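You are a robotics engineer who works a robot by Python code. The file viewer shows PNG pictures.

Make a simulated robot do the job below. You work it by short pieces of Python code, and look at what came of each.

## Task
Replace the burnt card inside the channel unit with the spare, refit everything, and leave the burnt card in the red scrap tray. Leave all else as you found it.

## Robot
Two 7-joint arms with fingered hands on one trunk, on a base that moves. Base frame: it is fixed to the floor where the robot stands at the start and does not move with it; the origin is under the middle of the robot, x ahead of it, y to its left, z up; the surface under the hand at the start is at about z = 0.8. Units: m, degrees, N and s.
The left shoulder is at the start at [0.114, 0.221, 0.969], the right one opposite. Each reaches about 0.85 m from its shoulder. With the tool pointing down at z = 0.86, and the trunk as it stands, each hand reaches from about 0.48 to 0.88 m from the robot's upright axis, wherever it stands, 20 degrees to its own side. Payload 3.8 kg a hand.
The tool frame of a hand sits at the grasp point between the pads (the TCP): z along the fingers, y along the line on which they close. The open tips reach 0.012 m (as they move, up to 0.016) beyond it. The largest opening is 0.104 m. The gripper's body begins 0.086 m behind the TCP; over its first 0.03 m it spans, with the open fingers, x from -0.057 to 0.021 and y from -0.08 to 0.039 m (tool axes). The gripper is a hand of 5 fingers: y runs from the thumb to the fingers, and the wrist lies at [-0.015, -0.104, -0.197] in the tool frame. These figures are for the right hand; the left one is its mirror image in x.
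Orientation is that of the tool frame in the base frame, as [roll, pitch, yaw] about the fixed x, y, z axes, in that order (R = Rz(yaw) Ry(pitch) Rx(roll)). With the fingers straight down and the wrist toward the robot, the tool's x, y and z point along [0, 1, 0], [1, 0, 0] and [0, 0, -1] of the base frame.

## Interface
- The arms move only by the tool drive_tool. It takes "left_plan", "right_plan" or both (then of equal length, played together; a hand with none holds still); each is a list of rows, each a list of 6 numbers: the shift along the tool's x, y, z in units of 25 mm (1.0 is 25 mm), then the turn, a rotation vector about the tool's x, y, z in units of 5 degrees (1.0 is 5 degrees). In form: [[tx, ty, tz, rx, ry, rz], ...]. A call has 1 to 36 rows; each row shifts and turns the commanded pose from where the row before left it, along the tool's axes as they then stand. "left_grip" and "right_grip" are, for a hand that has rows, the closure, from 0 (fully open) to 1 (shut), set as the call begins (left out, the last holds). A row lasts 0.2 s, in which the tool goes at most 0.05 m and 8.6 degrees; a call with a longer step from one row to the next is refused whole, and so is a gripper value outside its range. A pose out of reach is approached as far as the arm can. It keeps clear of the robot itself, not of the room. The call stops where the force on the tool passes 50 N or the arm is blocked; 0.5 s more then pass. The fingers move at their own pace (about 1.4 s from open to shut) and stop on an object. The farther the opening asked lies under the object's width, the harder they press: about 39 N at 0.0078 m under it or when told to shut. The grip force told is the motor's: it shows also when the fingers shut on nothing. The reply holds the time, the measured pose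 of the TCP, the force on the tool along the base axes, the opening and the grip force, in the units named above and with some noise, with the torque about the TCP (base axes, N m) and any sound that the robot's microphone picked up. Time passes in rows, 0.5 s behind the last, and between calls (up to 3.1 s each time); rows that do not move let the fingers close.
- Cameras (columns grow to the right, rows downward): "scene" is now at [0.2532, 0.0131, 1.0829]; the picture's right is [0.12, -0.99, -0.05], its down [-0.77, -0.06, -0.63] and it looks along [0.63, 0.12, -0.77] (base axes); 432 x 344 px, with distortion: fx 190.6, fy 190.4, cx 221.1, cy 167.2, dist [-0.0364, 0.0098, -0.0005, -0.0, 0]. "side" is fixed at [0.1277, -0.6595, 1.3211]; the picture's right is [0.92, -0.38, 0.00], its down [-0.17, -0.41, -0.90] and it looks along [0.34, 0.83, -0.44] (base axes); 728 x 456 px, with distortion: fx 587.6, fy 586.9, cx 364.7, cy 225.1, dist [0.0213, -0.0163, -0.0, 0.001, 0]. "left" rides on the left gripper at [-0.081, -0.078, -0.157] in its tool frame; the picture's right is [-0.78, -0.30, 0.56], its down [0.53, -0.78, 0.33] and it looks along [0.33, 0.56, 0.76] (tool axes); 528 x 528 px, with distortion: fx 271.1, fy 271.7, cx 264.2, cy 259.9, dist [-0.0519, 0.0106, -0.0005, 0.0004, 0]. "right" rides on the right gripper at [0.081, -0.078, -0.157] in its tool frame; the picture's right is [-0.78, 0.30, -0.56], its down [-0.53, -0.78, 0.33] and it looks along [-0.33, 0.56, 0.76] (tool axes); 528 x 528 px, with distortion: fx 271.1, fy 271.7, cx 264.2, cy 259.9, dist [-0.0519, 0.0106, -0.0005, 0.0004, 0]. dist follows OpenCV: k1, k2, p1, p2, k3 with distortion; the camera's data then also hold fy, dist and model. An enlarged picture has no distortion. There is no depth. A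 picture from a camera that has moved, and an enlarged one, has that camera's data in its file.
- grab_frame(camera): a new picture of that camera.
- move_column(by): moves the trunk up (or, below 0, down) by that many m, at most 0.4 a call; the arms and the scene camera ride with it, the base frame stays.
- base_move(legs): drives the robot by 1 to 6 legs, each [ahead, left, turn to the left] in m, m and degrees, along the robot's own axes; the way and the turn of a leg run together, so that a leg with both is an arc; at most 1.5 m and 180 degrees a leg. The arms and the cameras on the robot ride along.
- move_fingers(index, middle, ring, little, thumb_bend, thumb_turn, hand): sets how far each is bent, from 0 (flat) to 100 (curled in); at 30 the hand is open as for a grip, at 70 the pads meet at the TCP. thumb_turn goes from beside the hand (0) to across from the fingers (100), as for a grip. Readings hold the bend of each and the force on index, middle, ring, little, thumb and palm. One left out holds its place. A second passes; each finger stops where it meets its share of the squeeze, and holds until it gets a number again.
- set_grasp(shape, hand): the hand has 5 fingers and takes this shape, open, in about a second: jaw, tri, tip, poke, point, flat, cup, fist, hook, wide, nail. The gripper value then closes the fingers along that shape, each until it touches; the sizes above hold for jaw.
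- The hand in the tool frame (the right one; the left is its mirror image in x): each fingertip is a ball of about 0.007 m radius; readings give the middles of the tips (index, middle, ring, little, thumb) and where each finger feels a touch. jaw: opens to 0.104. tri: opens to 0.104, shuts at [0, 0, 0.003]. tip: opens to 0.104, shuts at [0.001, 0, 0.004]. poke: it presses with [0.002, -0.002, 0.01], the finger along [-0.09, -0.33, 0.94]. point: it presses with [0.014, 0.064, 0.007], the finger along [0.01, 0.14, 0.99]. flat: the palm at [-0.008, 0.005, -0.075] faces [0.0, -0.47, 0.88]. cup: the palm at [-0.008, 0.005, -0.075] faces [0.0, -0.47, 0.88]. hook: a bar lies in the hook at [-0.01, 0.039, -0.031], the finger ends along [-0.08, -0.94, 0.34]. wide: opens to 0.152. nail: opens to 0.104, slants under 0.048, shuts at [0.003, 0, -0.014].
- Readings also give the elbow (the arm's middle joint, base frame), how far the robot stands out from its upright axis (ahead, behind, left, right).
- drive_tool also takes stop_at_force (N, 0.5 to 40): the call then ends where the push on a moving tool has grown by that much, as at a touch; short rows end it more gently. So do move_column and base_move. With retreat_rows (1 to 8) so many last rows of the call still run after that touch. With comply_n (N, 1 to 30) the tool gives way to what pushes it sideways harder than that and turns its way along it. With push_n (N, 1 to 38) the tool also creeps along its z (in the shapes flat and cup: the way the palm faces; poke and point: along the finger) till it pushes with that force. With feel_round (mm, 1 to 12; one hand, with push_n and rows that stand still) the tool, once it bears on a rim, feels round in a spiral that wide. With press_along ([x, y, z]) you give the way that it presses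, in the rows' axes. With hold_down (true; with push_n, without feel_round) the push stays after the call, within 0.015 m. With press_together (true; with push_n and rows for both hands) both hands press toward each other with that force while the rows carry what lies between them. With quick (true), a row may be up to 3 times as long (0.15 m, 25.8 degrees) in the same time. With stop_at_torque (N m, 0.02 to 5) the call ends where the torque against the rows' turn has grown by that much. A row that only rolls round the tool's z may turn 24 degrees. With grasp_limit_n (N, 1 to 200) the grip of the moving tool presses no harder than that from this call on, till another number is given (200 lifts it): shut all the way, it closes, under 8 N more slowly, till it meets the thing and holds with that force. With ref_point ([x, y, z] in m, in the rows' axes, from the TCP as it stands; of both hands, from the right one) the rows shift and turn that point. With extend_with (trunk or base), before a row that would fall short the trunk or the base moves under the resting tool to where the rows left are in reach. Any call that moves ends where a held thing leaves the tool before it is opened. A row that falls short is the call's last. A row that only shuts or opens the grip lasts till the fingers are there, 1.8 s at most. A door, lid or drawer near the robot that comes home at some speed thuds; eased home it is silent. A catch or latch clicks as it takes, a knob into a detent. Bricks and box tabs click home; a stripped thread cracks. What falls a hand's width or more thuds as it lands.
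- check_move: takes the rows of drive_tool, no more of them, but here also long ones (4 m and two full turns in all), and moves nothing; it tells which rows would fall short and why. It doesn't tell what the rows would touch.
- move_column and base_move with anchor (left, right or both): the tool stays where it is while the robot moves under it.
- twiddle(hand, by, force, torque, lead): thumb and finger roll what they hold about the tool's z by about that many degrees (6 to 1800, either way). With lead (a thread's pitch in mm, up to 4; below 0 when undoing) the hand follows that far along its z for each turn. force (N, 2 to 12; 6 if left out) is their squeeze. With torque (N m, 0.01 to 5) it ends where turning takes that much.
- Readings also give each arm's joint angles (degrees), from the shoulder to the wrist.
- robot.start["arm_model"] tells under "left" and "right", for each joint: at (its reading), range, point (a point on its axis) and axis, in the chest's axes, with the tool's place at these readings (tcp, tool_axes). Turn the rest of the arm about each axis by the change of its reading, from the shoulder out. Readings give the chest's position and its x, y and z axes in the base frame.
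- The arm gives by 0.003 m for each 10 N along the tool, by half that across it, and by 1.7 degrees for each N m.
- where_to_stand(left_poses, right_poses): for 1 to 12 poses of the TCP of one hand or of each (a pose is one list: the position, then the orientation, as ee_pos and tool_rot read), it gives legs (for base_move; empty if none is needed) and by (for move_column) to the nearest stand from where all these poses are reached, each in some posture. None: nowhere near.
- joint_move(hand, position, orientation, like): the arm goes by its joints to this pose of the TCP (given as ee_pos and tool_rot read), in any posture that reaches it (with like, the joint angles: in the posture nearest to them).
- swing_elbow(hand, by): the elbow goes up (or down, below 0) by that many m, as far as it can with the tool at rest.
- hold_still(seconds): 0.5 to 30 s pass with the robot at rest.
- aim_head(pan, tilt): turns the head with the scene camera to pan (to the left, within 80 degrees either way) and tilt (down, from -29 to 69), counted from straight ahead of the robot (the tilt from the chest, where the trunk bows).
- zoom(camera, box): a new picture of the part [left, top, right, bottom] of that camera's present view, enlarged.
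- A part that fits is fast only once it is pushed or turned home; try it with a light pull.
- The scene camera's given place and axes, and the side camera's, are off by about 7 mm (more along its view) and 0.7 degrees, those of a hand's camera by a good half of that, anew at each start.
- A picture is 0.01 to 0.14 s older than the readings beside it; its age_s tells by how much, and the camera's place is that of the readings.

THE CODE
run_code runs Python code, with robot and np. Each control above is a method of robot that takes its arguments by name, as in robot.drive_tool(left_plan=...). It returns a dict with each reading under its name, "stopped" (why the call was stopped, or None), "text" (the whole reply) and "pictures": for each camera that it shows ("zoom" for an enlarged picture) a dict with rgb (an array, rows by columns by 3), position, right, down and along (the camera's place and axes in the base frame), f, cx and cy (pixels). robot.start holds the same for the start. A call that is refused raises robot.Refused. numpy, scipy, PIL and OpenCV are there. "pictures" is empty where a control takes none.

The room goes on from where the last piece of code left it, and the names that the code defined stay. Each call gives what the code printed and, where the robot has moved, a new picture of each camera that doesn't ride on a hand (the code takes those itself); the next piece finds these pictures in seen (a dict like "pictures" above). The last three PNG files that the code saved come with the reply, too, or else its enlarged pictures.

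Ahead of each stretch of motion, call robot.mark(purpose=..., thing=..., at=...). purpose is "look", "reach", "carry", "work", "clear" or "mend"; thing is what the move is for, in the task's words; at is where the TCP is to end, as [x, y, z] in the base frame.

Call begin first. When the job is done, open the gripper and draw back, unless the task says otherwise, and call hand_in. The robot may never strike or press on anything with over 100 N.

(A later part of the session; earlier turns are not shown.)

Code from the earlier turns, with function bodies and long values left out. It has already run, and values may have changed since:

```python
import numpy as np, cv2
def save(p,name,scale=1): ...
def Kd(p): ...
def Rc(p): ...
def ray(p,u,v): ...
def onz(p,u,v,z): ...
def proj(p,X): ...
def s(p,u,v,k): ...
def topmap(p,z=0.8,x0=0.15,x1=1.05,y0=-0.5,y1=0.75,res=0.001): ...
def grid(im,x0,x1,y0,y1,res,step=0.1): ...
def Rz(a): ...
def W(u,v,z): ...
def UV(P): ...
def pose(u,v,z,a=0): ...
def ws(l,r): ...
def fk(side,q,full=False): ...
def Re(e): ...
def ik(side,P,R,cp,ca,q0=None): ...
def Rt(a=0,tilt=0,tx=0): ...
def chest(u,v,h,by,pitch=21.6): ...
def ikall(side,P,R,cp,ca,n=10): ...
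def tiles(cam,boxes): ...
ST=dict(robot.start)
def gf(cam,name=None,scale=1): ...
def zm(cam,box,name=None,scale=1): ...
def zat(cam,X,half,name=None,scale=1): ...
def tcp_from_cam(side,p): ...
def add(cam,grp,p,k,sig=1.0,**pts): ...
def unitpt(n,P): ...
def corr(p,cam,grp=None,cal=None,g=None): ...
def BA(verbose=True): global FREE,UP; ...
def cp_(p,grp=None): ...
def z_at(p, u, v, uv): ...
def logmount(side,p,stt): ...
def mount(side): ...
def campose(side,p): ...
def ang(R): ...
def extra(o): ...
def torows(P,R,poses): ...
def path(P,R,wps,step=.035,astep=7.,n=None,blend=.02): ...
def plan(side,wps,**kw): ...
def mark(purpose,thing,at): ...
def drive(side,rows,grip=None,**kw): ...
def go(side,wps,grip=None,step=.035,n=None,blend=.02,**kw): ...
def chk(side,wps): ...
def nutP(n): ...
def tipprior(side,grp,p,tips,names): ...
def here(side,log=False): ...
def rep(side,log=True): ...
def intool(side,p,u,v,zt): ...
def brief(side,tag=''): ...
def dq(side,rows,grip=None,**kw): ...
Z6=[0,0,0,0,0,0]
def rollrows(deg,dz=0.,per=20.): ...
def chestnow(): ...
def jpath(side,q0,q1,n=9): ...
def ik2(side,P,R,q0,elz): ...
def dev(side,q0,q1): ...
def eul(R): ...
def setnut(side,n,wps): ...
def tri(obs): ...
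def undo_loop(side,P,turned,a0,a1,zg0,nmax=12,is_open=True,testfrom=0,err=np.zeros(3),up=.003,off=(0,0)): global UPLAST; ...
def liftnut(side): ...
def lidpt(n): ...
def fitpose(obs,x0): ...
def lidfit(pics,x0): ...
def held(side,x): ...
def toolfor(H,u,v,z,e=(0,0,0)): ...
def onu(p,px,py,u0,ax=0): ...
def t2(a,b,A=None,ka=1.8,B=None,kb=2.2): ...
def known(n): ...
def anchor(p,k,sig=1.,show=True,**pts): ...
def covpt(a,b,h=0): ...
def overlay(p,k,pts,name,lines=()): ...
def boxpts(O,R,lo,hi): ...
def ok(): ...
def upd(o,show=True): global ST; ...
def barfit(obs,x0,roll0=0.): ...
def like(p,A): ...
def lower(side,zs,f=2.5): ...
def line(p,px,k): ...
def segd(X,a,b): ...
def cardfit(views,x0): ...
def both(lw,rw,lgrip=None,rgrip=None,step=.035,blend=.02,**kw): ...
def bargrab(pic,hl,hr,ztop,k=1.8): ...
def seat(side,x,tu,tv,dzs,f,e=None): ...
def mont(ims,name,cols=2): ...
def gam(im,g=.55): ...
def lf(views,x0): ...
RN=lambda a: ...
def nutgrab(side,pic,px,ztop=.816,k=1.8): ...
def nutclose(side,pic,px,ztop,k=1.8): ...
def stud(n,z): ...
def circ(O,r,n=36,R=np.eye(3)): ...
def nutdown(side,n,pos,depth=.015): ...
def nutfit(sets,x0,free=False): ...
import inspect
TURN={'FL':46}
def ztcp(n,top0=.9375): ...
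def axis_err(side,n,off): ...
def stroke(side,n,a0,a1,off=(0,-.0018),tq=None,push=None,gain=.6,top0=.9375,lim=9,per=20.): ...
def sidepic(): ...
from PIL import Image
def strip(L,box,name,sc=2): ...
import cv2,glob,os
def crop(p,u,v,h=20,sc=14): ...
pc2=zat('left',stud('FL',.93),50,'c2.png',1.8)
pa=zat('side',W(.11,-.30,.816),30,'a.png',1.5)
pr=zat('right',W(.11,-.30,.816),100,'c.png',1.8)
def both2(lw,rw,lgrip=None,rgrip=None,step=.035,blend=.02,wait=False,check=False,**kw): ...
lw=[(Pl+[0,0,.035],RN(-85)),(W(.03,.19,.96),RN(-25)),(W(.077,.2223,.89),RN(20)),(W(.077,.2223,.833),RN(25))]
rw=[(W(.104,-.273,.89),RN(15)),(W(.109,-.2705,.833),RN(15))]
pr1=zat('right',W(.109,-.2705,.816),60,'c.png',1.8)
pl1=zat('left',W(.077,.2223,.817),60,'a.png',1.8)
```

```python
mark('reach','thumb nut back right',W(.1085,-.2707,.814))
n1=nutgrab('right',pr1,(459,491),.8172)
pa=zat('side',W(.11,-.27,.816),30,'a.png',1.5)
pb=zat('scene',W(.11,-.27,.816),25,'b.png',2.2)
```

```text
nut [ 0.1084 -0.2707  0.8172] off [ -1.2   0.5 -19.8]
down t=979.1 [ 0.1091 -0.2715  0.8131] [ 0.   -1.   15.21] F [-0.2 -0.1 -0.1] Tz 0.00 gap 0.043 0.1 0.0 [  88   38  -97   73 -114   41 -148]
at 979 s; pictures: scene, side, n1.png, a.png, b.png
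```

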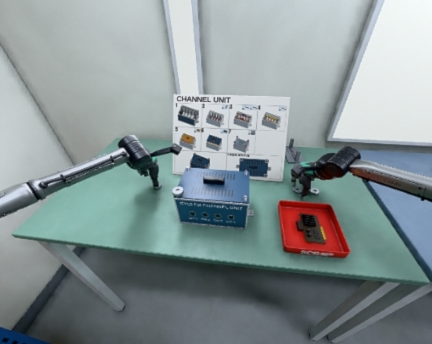

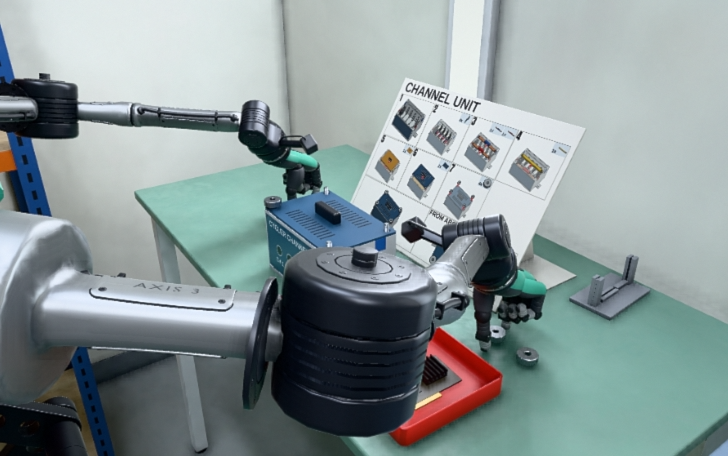

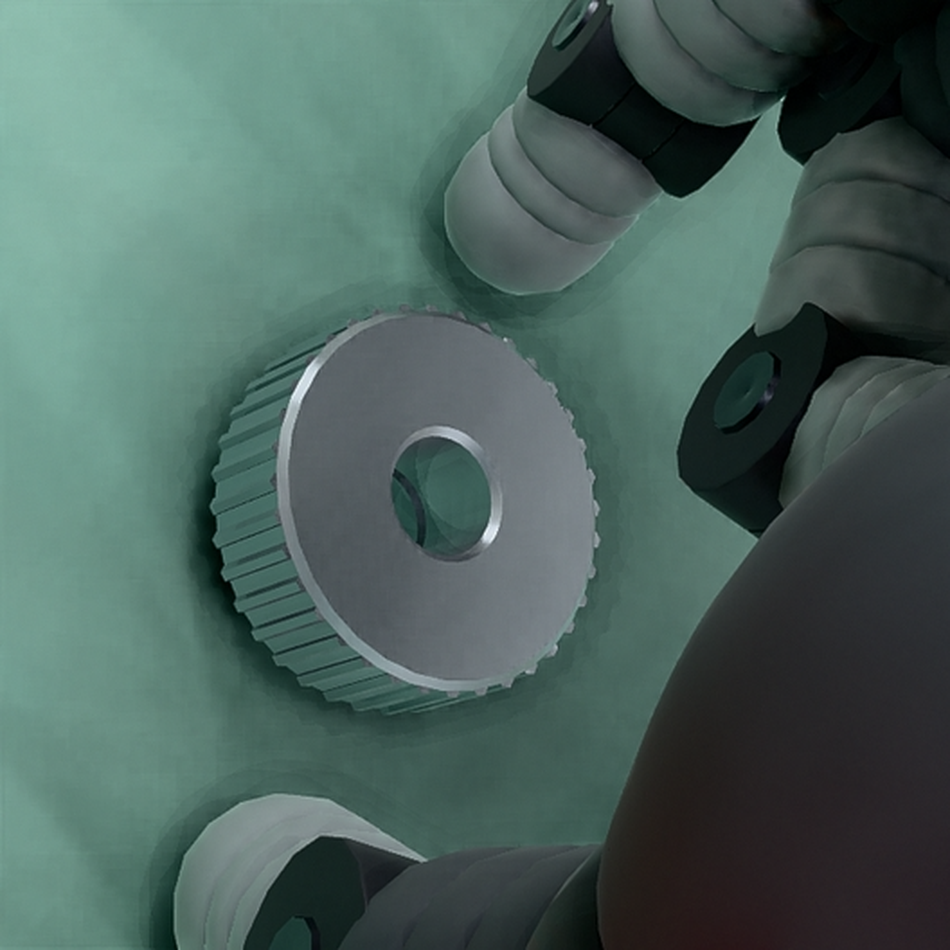

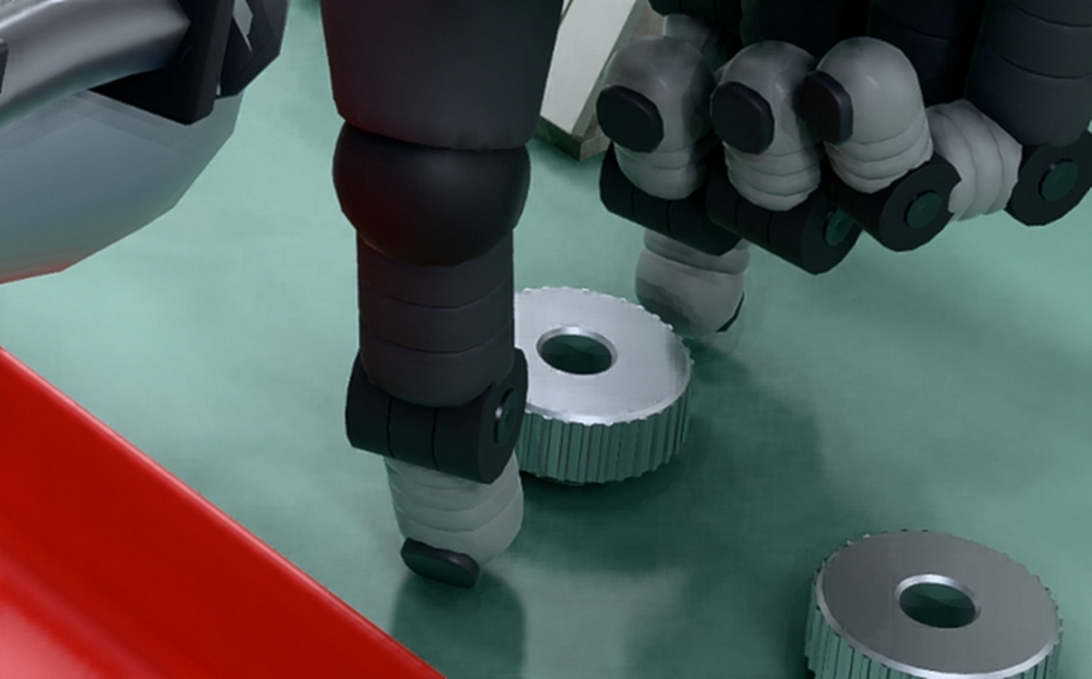

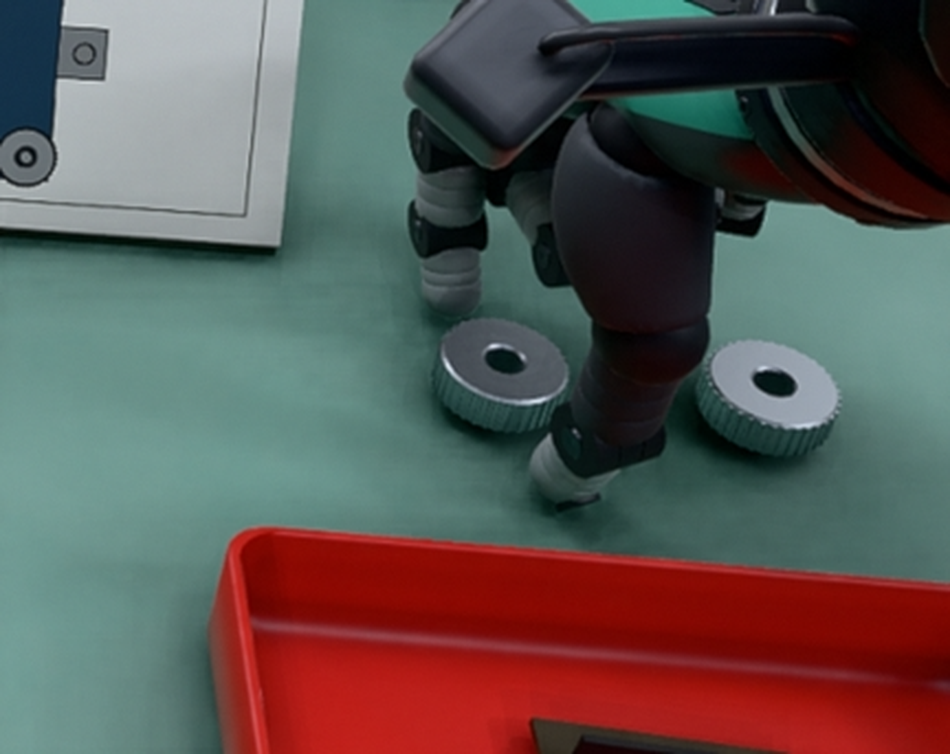

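```python
for zt in (0,-.002,-.004,-.006):
    c=intool('right',*s(n1,446,493,1.8),zt); a_=intool('right',*s(n1,418,310,1.8),zt); b_=intool('right',*s(n1,458,692,1.8),zt)
    print(zt,np.round(c*1e3,1),'dia',np.linalg.norm(a_-b_))
print(ST['right_fingertips'])
# left, FL nut as held (c2.png), for comparison
for zt in (0,-.002,-.004):
    print('L',zt,np.round(intool('left',*s(pc2,503,415,1.8),zt)*1e3,1),np.linalg.norm(intool('left',*s(pc2,357,440,1.8),zt)-intool('left',*s(pc2,671,400,1.8),zt)))
print(t2((446,493),(577,350),cp_(n1),1.8,cp_(pa),1.5),t2((446,493),(505,359),cp_(n1),1.8,cp_(pb),2.2))
```

```text
0 [-1.   1.5  0. ] dia 0.02823323570756162
-0.002 [ 0.   0.5 -2. ] dia 0.027873408621856763
-0.004 [ 1.1 -0.5 -4. ] dia 0.02751358153615191
-0.006 [ 2.1 -1.5 -6. ] dia 0.027153754450447046
[[-0.0003, 0.0291, 0.0038], [-0.0094, -0.0038, -0.0473], [-0.0252, -0.0067, -0.0554], [-0.0358, -0.0078, -0.0614], [0.0007, -0.0298, 0.0021]]
L 0 [ 1.1 -1.   0. ] 0.027820845243764453
L -0.002 [ 0.1 -2.  -2. ] 0.027468860491892653
L -0.004 [-0.9 -3.  -4. ] 0.027116875740020835
(array([ 0.1097, -0.2714,  0.8141]), [0.1, 0.1]) (array([ 0.1075, -0.2704,  0.8178]), [0.3, 0.3])
at 979 s; pictures: none, as the robot has not moved
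```

```python
dq('right',[Z6],grip=1,grasp_limit_n=9); brief('right','grip'); print(ST.get('right_touch'),ST['right_fingertips'])
n2=zat('right',here('right')[0],50,'n2.png',1.8)
pa=zat('side',W(.11,-.27,.816),30,'a.png',1.5)
```

```text
grip t=980.4 [ 0.109  -0.2726  0.8135] [-0.08 -1.05 15.27] F [-0.4  0.7  0.3] Tz 0.02 gap 0.0229 6.4 6.5 [  88   38  -97   73 -114   41 -148] 
[[0.0009, 0.0142, 0.0038], None, None, None, [-0.0015, -0.0122, 0.0029]] [[0.0015, 0.018, 0.0039], [-0.0093, -0.0039, -0.0502], [-0.025, -0.0072, -0.0583], [-0.0362, -0.0084, -0.0634], [-0.0003, -0.0177, 0.0032]]
at 980 s; pictures: scene, side, n2.png, a.png
```

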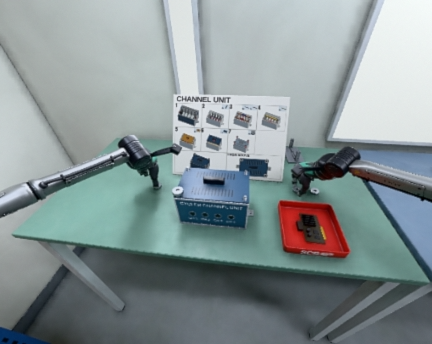

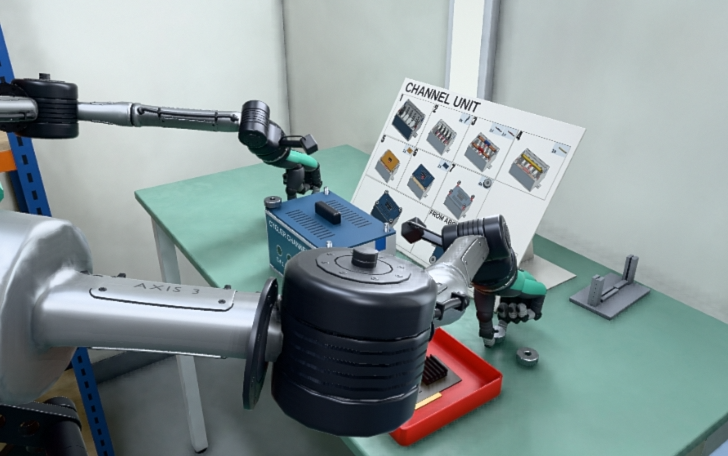

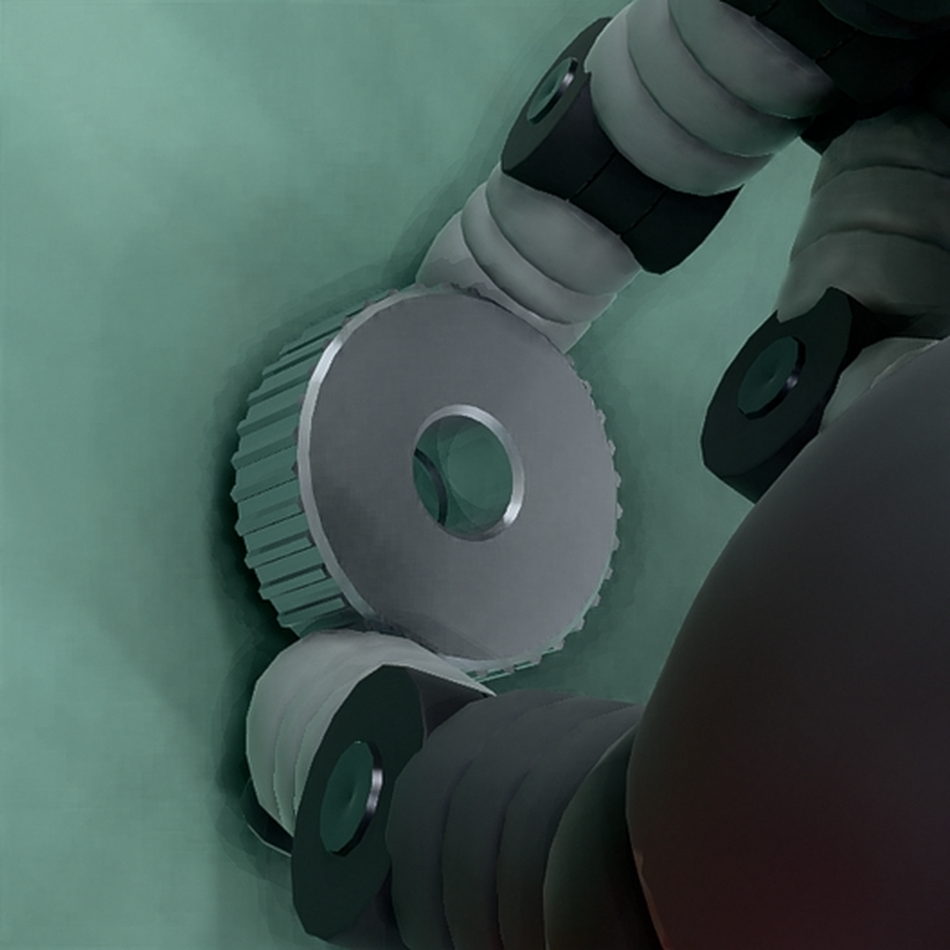

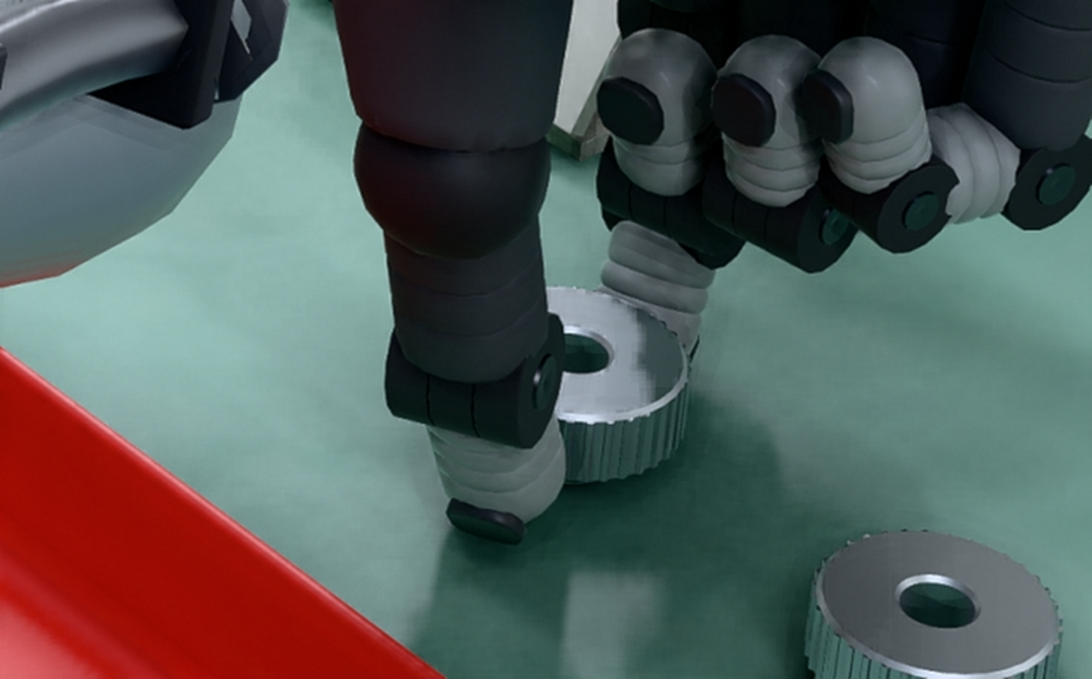

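```python
mark('carry','thumb nut back right',stud('BR',.947))
P,R=here('right')
go('right',[(P+[0,0,.05],RN(15)),(W(.085,-.21,.958),RN(22)),(W(.055,-.11,.962),RN(35)),(stud('BR',.9475),RN(38))],grip=1,step=.03)
brief('right','over')
n3=zat('right',stud('BR',.94),55,'n3.png',1.8)
pb=zat('scene',stud('BR',.935),22,'b.png',2.2)
pl=zat('left',stud('BR',.935),45,'l.png',1.8)
```

```text
>> right_touch: [[0.0013, 0.0147, 0.0044], -, -, -, [-0.0012, -0.0127, 0.0035]] | right joints allow a turn about the tool's z of: [110.0, 0.0]
right t=983.2 at [ 0.0519 -0.0855  0.9482] read- [ 0.2 -0.3 -0.5] fk- [-1.3 -1.   0.5] att [ 0.27 -1.03 37.72] F [ 0.2 -0.5 -0.5] T [-0.01  0.   -0.02] gap 0.022 9.6 [8.2, 0.0, 0.0, 0.0, 8.1, 0.1] q [  99   26  -91   81 -102   54 -157] stop None
over t=983.2 [ 0.0519 -0.0855  0.9482] [ 0.27 -1.03 37.72] F [ 0.2 -0.5 -0.5] Tz -0.02 gap 0.022 8.2 8.1 [  99   26  -91   81 -102   54 -157]
at 983 s; pictures: scene, side, n3.png, b.png, l.png
```

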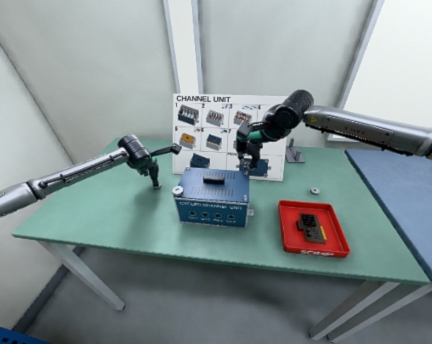

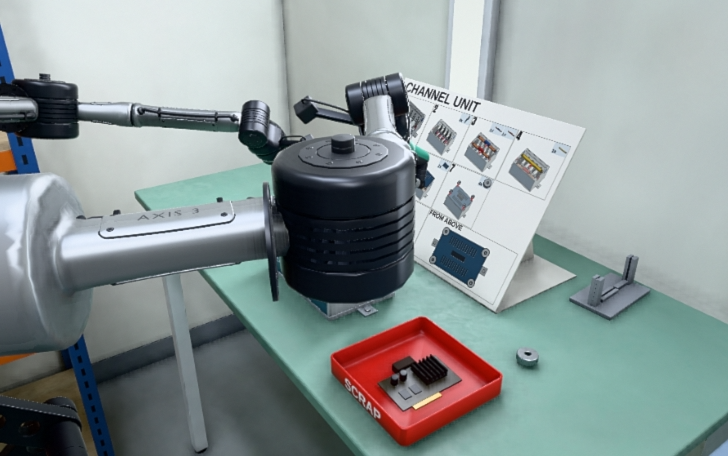

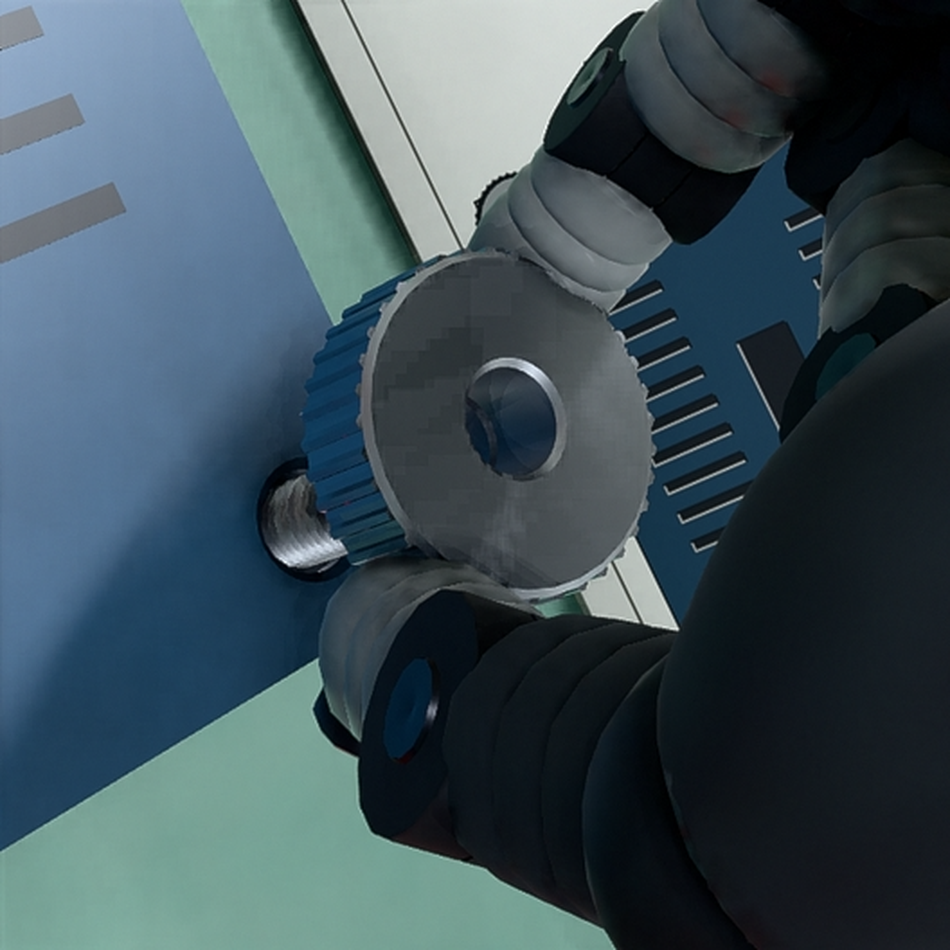

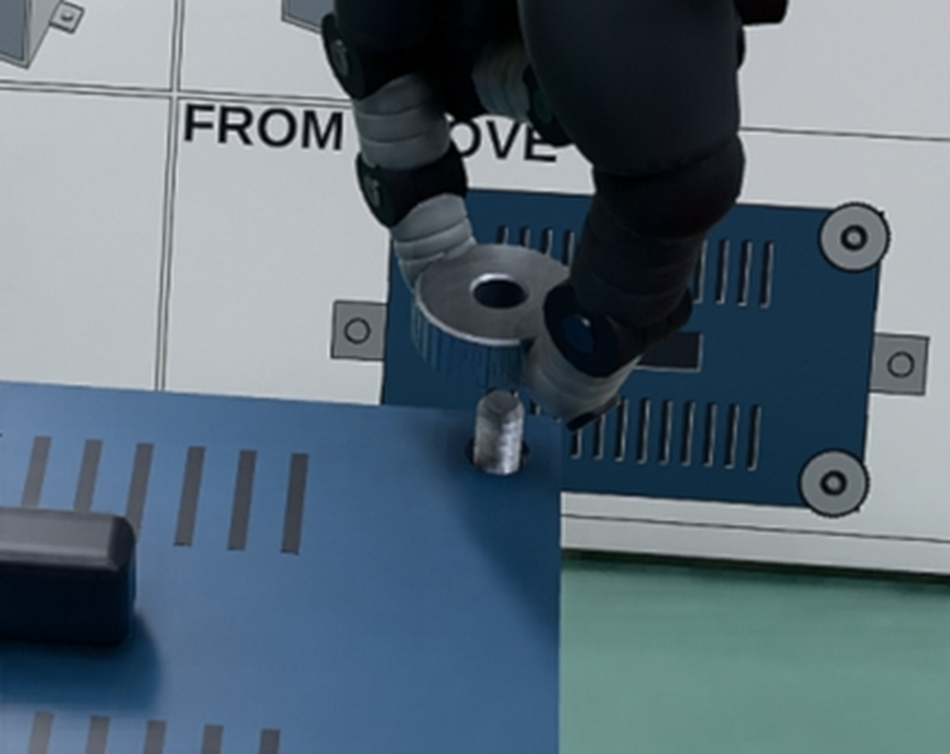

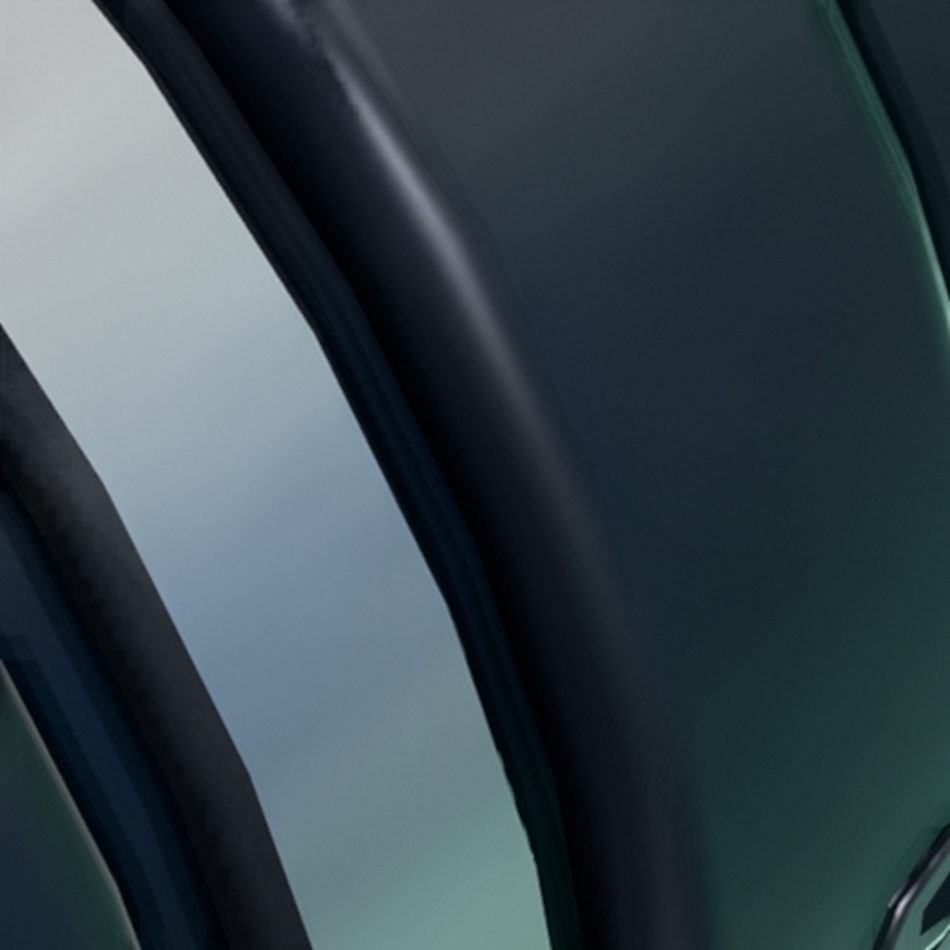

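```python
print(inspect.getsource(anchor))
B=anchor(pb,2.2,pBR=(501,404))
H=cp_(n3)
print('lid hole by hand cam',UV(onz(*s(H,303,520,1.8),.917)))
print('lid hole by scene',UV(onz(*s(B,498,455,2.2),.917)))
print('nut',t2((516,419),(499,291),H,1.8,B,2.2))
for zt in (-.002,-.003,-.004): print(np.round(intool('right',*s(n3,516,419,1.8),zt)*1e3,1))
rim=[(470,250),(402,290),(367,360),(364,440),(385,510),(545,600),(610,570),(648,490),(650,400),(622,325)]
x,bot=nutfit([(H,1.8,.0138,.0005,rim),(B,2.2,.0138,.0005,[(414,295),(430,328),(465,343),(505,346),(500,244),(545,251),(432,263)]),(H,1.8,.0048,0,[(510,358),(466,405),(567,430),(525,480)]),(B,2.2,.0048,0,[(470,290),(528,293),(497,273),(500,309)])],[.052,-.0855,.951,0,0])
```

```text
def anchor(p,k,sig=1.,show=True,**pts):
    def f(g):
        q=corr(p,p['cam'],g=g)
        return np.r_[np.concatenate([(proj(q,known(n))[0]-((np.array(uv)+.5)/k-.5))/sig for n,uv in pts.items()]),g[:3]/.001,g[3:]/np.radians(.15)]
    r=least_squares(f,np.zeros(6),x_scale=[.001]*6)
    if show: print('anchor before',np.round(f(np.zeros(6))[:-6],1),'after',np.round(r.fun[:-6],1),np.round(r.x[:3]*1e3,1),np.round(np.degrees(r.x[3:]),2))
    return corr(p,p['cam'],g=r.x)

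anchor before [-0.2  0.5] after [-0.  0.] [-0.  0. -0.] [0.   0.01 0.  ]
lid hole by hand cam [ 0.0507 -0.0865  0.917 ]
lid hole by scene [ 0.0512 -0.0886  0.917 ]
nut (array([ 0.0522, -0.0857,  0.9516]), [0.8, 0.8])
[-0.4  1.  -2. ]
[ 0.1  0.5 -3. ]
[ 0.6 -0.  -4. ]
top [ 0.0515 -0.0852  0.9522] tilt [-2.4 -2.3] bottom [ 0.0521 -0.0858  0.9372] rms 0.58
at 983 s; pictures: none, as the robot has not moved
```

```python
for z in (.917,.9284,.94,.9516): print(z,(proj(B,stud('BR',z))[0]+.5)*2.2-.5,(proj(H,stud('BR',z))[0]+.5)*1.8-.5)
d=W(.0512,-.0886,.917)-onz(*s(H,303,520,1.8),.917); H2=dict(H); H2['position']=np.array(H['position'])+d
print('nut',t2((516,419),(499,291),H2,1.8,B,2.2))
x,bot=nutfit([(H2,1.8,.0138,.0005,rim),(B,2.2,.0138,.0005,[(414,295),(430,328),(465,343),(505,346),(500,244),(545,251),(432,263)]),(H2,1.8,.0048,0,[(510,358),(466,405),(567,430),(525,480)]),(B,2.2,.0048,0,[(470,290),(528,293),(497,273),(500,309)])],[.052,-.0855,.951,0,0])
def big(p,box,sc,name,marks=()):
    im=Image.fromarray(p['rgb']).crop(box); im=im.resize((im.width*sc,im.height*sc),Image.BICUBIC); a=np.array(im)
    for X in marks:
        u,v=proj(p,X)[0]; cv2.circle(a,(int(round((u-box[0]+.5)*sc-.5)),int(round((v-box[1]+.5)*sc-.5))),2,(255,0,0),-1)
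    Image.fromarray(a).save(name)
big(B,(170,90,290,230),7,'o1.png',circ(stud('BR',.9284),.0035,16)+circ(stud('BR',.917),.0055,16)+circ(stud('BR',.9516),.0048,16)+circ(stud('BR',.9516),.0138,24))
big(H2,(120,120,390,350),4,'o2.png',circ(stud('BR',.917),.0055,16)+circ(stud('BR',.92),.004,16)+circ(stud('BR',.9516),.0048,16)+circ(stud('BR',.9516),.0138,24))
```

```text
0.917 [496.7197 454.9042] [315.4173 536.1481]
0.9284 [500.9802 404.0439] [379.1691 514.322 ]
0.94 [505.4264 350.9672] [449.8144 490.1359]
0.9516 [509.9888 296.503 ] [527.1018 463.6758]
nut (array([ 0.0525, -0.0867,  0.9517]), [0.2, 0.2])
top [ 0.0528 -0.0867  0.9513] tilt [-2.4 -2.8] bottom [ 0.0536 -0.0873  0.9364] rms 0.37
at 983 s; pictures: o1.png, o2.png
```

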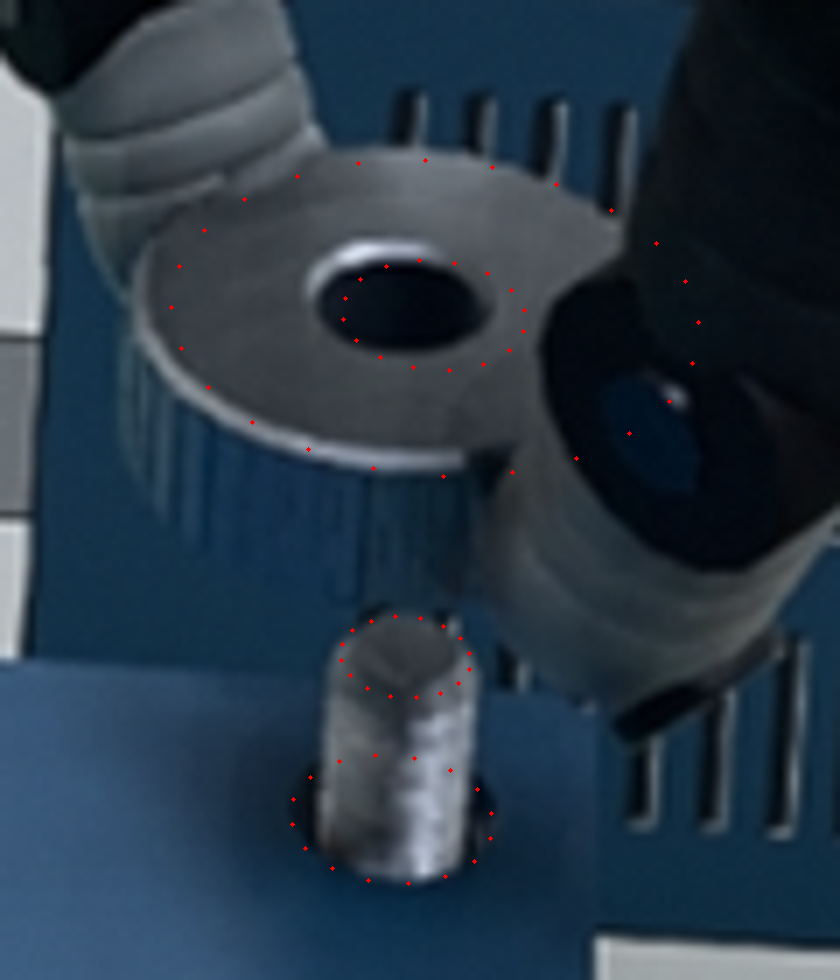

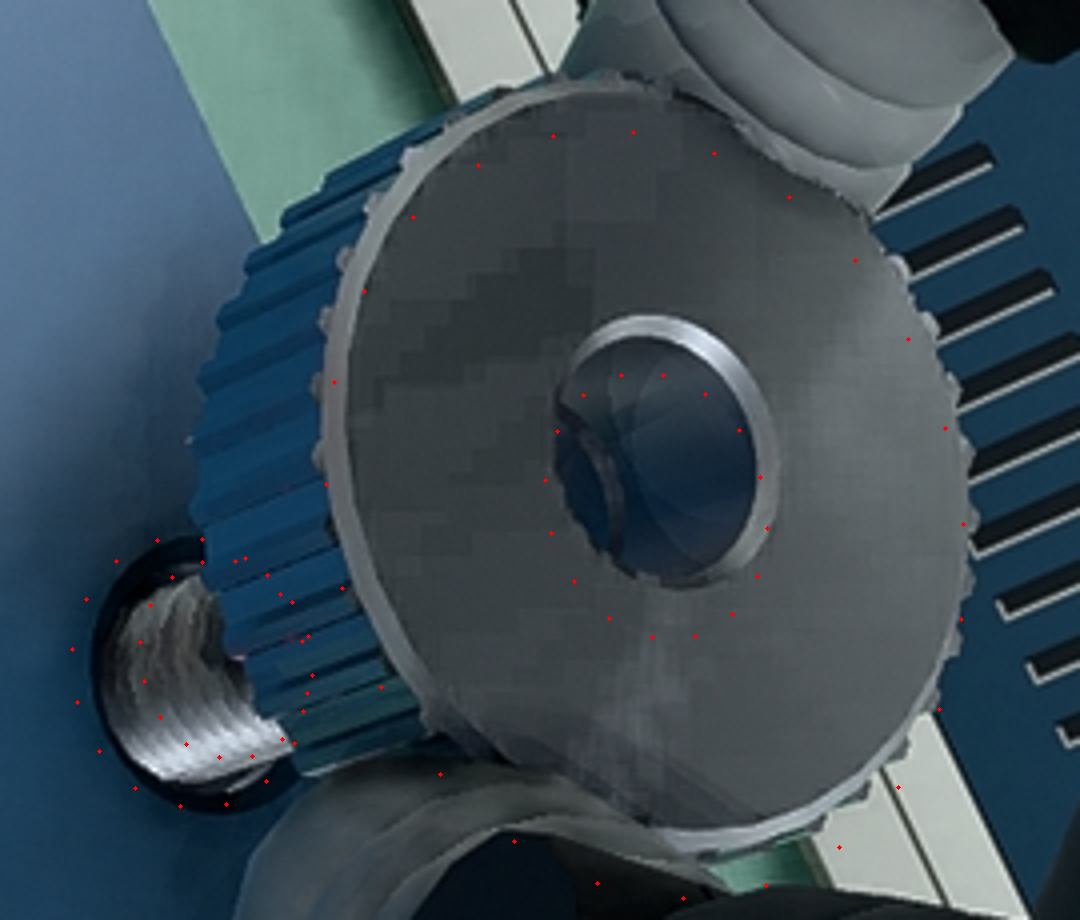

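```python
P1=nutdown('right','BR',(.0526,-.0867,.9516))
n3=zat('right',stud('BR',.94),55,'n3.png',1.8)
pb=zat('scene',stud('BR',.935),22,'b.png',2.2)
```

```text
shift [-1.4 -1.7  0. ]
  >> stopped in row 10 (right hand): the force on the tool changed by as much as was asked; the commanded pose now lies on the row's line, as far along as the tool got
down t=986.0 [ 0.0514 -0.0884  0.9342] [ 0.3  -1.05 37.61] F [ 1.4 -2.1  0.2] Tz -0.02 gap 0.0211 8.2 7.9 [  98   26  -92   82 -104   52 -157] stopped in row 10 (right hand): the force on the tool changed by as much as was asked; the commanded pose now lies on the row's line, as far along as the tool got
sank 14.0 nut top 0.9376
at 986 s; pictures: scene, side, n3.png, b.png
```

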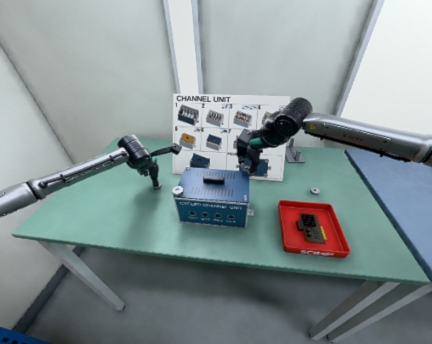

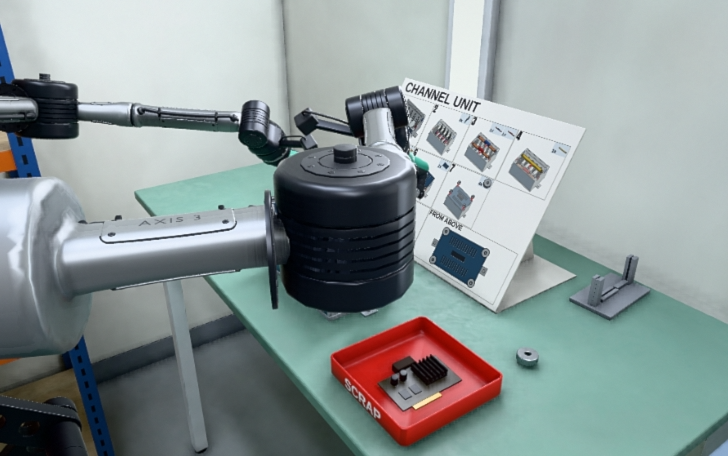

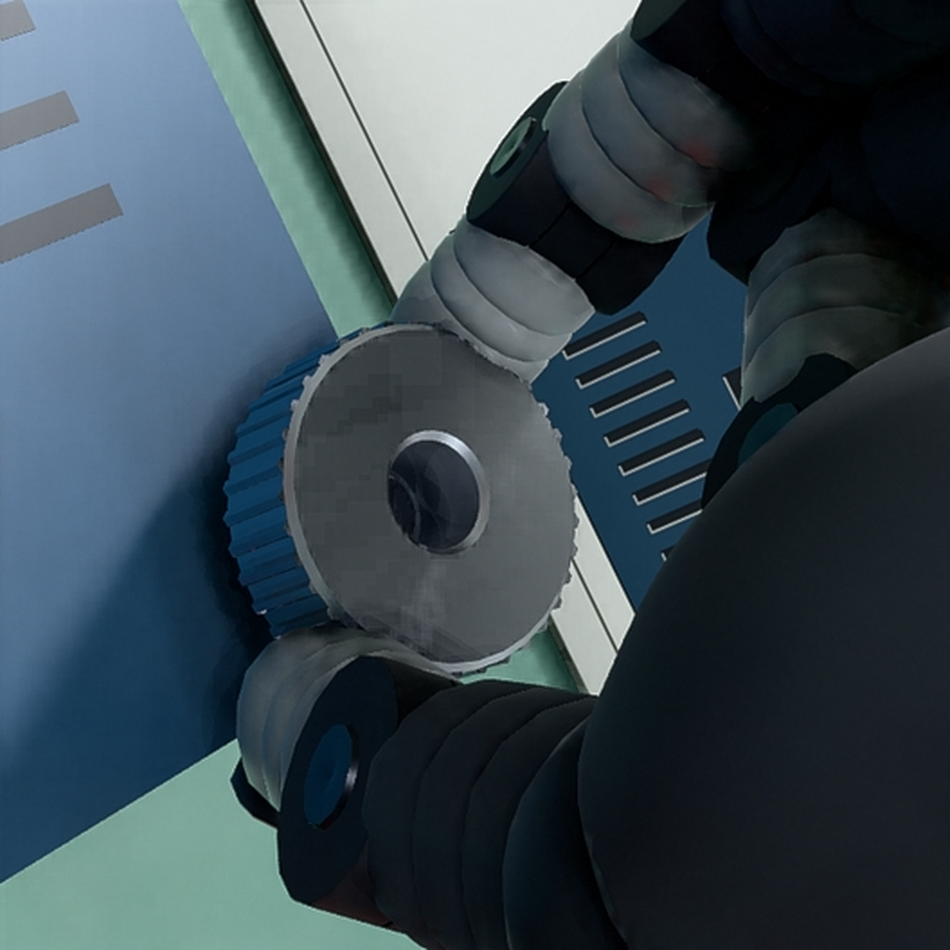

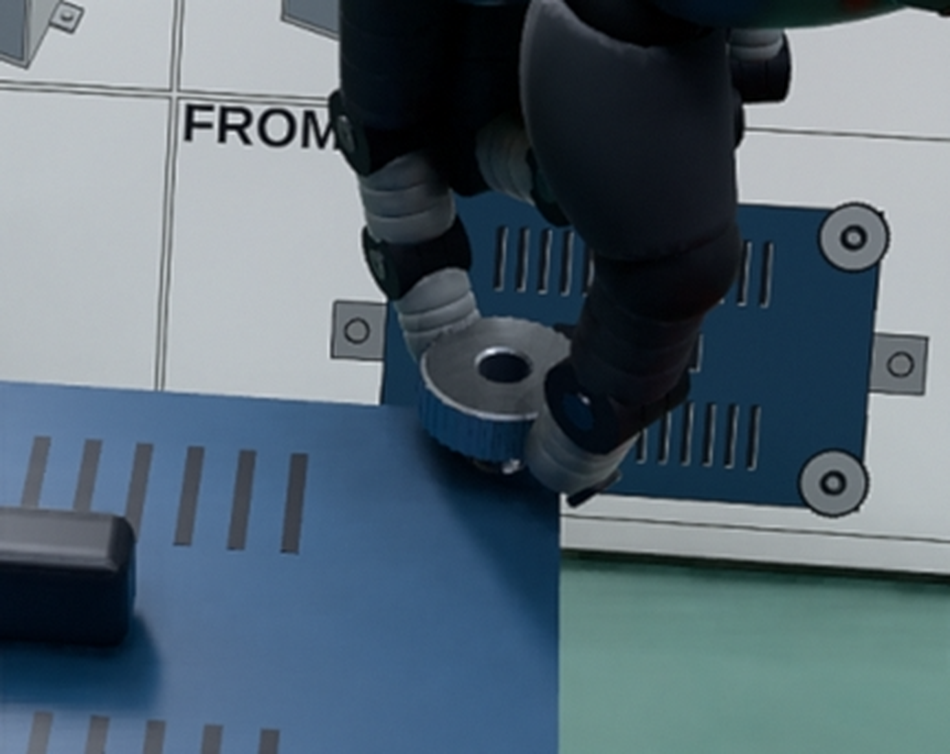

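```python
mark('work','thumb nut back right: screw on',stud('BR',.93))
dq('right',[[0,0,0,0,0,x] for x in (1.4,2.4,3.2,3.4,3.4,3.0,1.8)],push_n=3)
brief('right','stroke1'); TURN['BR']=93
SB=[]
def scpic(n,L):
    p=zat('scene',stud(n,.93),14); L.append(p); return p
scpic('BR',SB)
for i in range(2):
    okk=stroke('right','BR',38,-55,off=(0,0)); scpic('BR',SB)
    if not okk: break
def strip2(L,n,name,sc=1.2):
    out=[]
    for p in L:
        a=p['rgb'].copy(); q=cp_(p)
        for z in (.932,.9375):
            u,v=proj(q,stud(n,z))[0]; cv2.circle(a,(int(round(u)),int(round(v))),1,(255,0,0),-1)
        out.append(a[70:280,110:330])
    im=np.hstack(out); Image.fromarray(im).resize((int(im.shape[1]*sc),int(im.shape[0]*sc)),Image.LANCZOS).save(name)
strip2(SB,'BR','strip.png',2)
n3=zat('right',stud('BR',.93),55,'n3.png',1.8)
```

```text
stroke1 t=987.9 [ 0.0498 -0.0878  0.9331] [  1.14   0.32 -55.09] F [-2.7 -1.4  0.7] Tz 0.03 gap 0.0215 8.5 8.3 [ 100   -2  -95   57 -120  100  -68] 
BR 186 e=[ 1.  -0.5] z=0.9327 t=993.4 [ 0.0512 -0.0892  0.9326] [  0.94   0.2  -55.6 ] F [ 0.2 -0.  -0.3] Tz 0.02 gap 0.0206 8.6 8.9 [ 101   -3  -96   56 -118  100  -67] 
BR 279 e=[ 0.4 -0.4] z=0.9331 t=999.2 [ 0.0504 -0.089   0.9325] [  0.91   0.29 -54.89] F [ 2.4 -0.2 -0.3] Tz 0.00 gap 0.02 9.3 8.2 [ 100   -2  -96   57 -119  100  -68]
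at 999 s; pictures: scene, side, strip.png, n3.png
```

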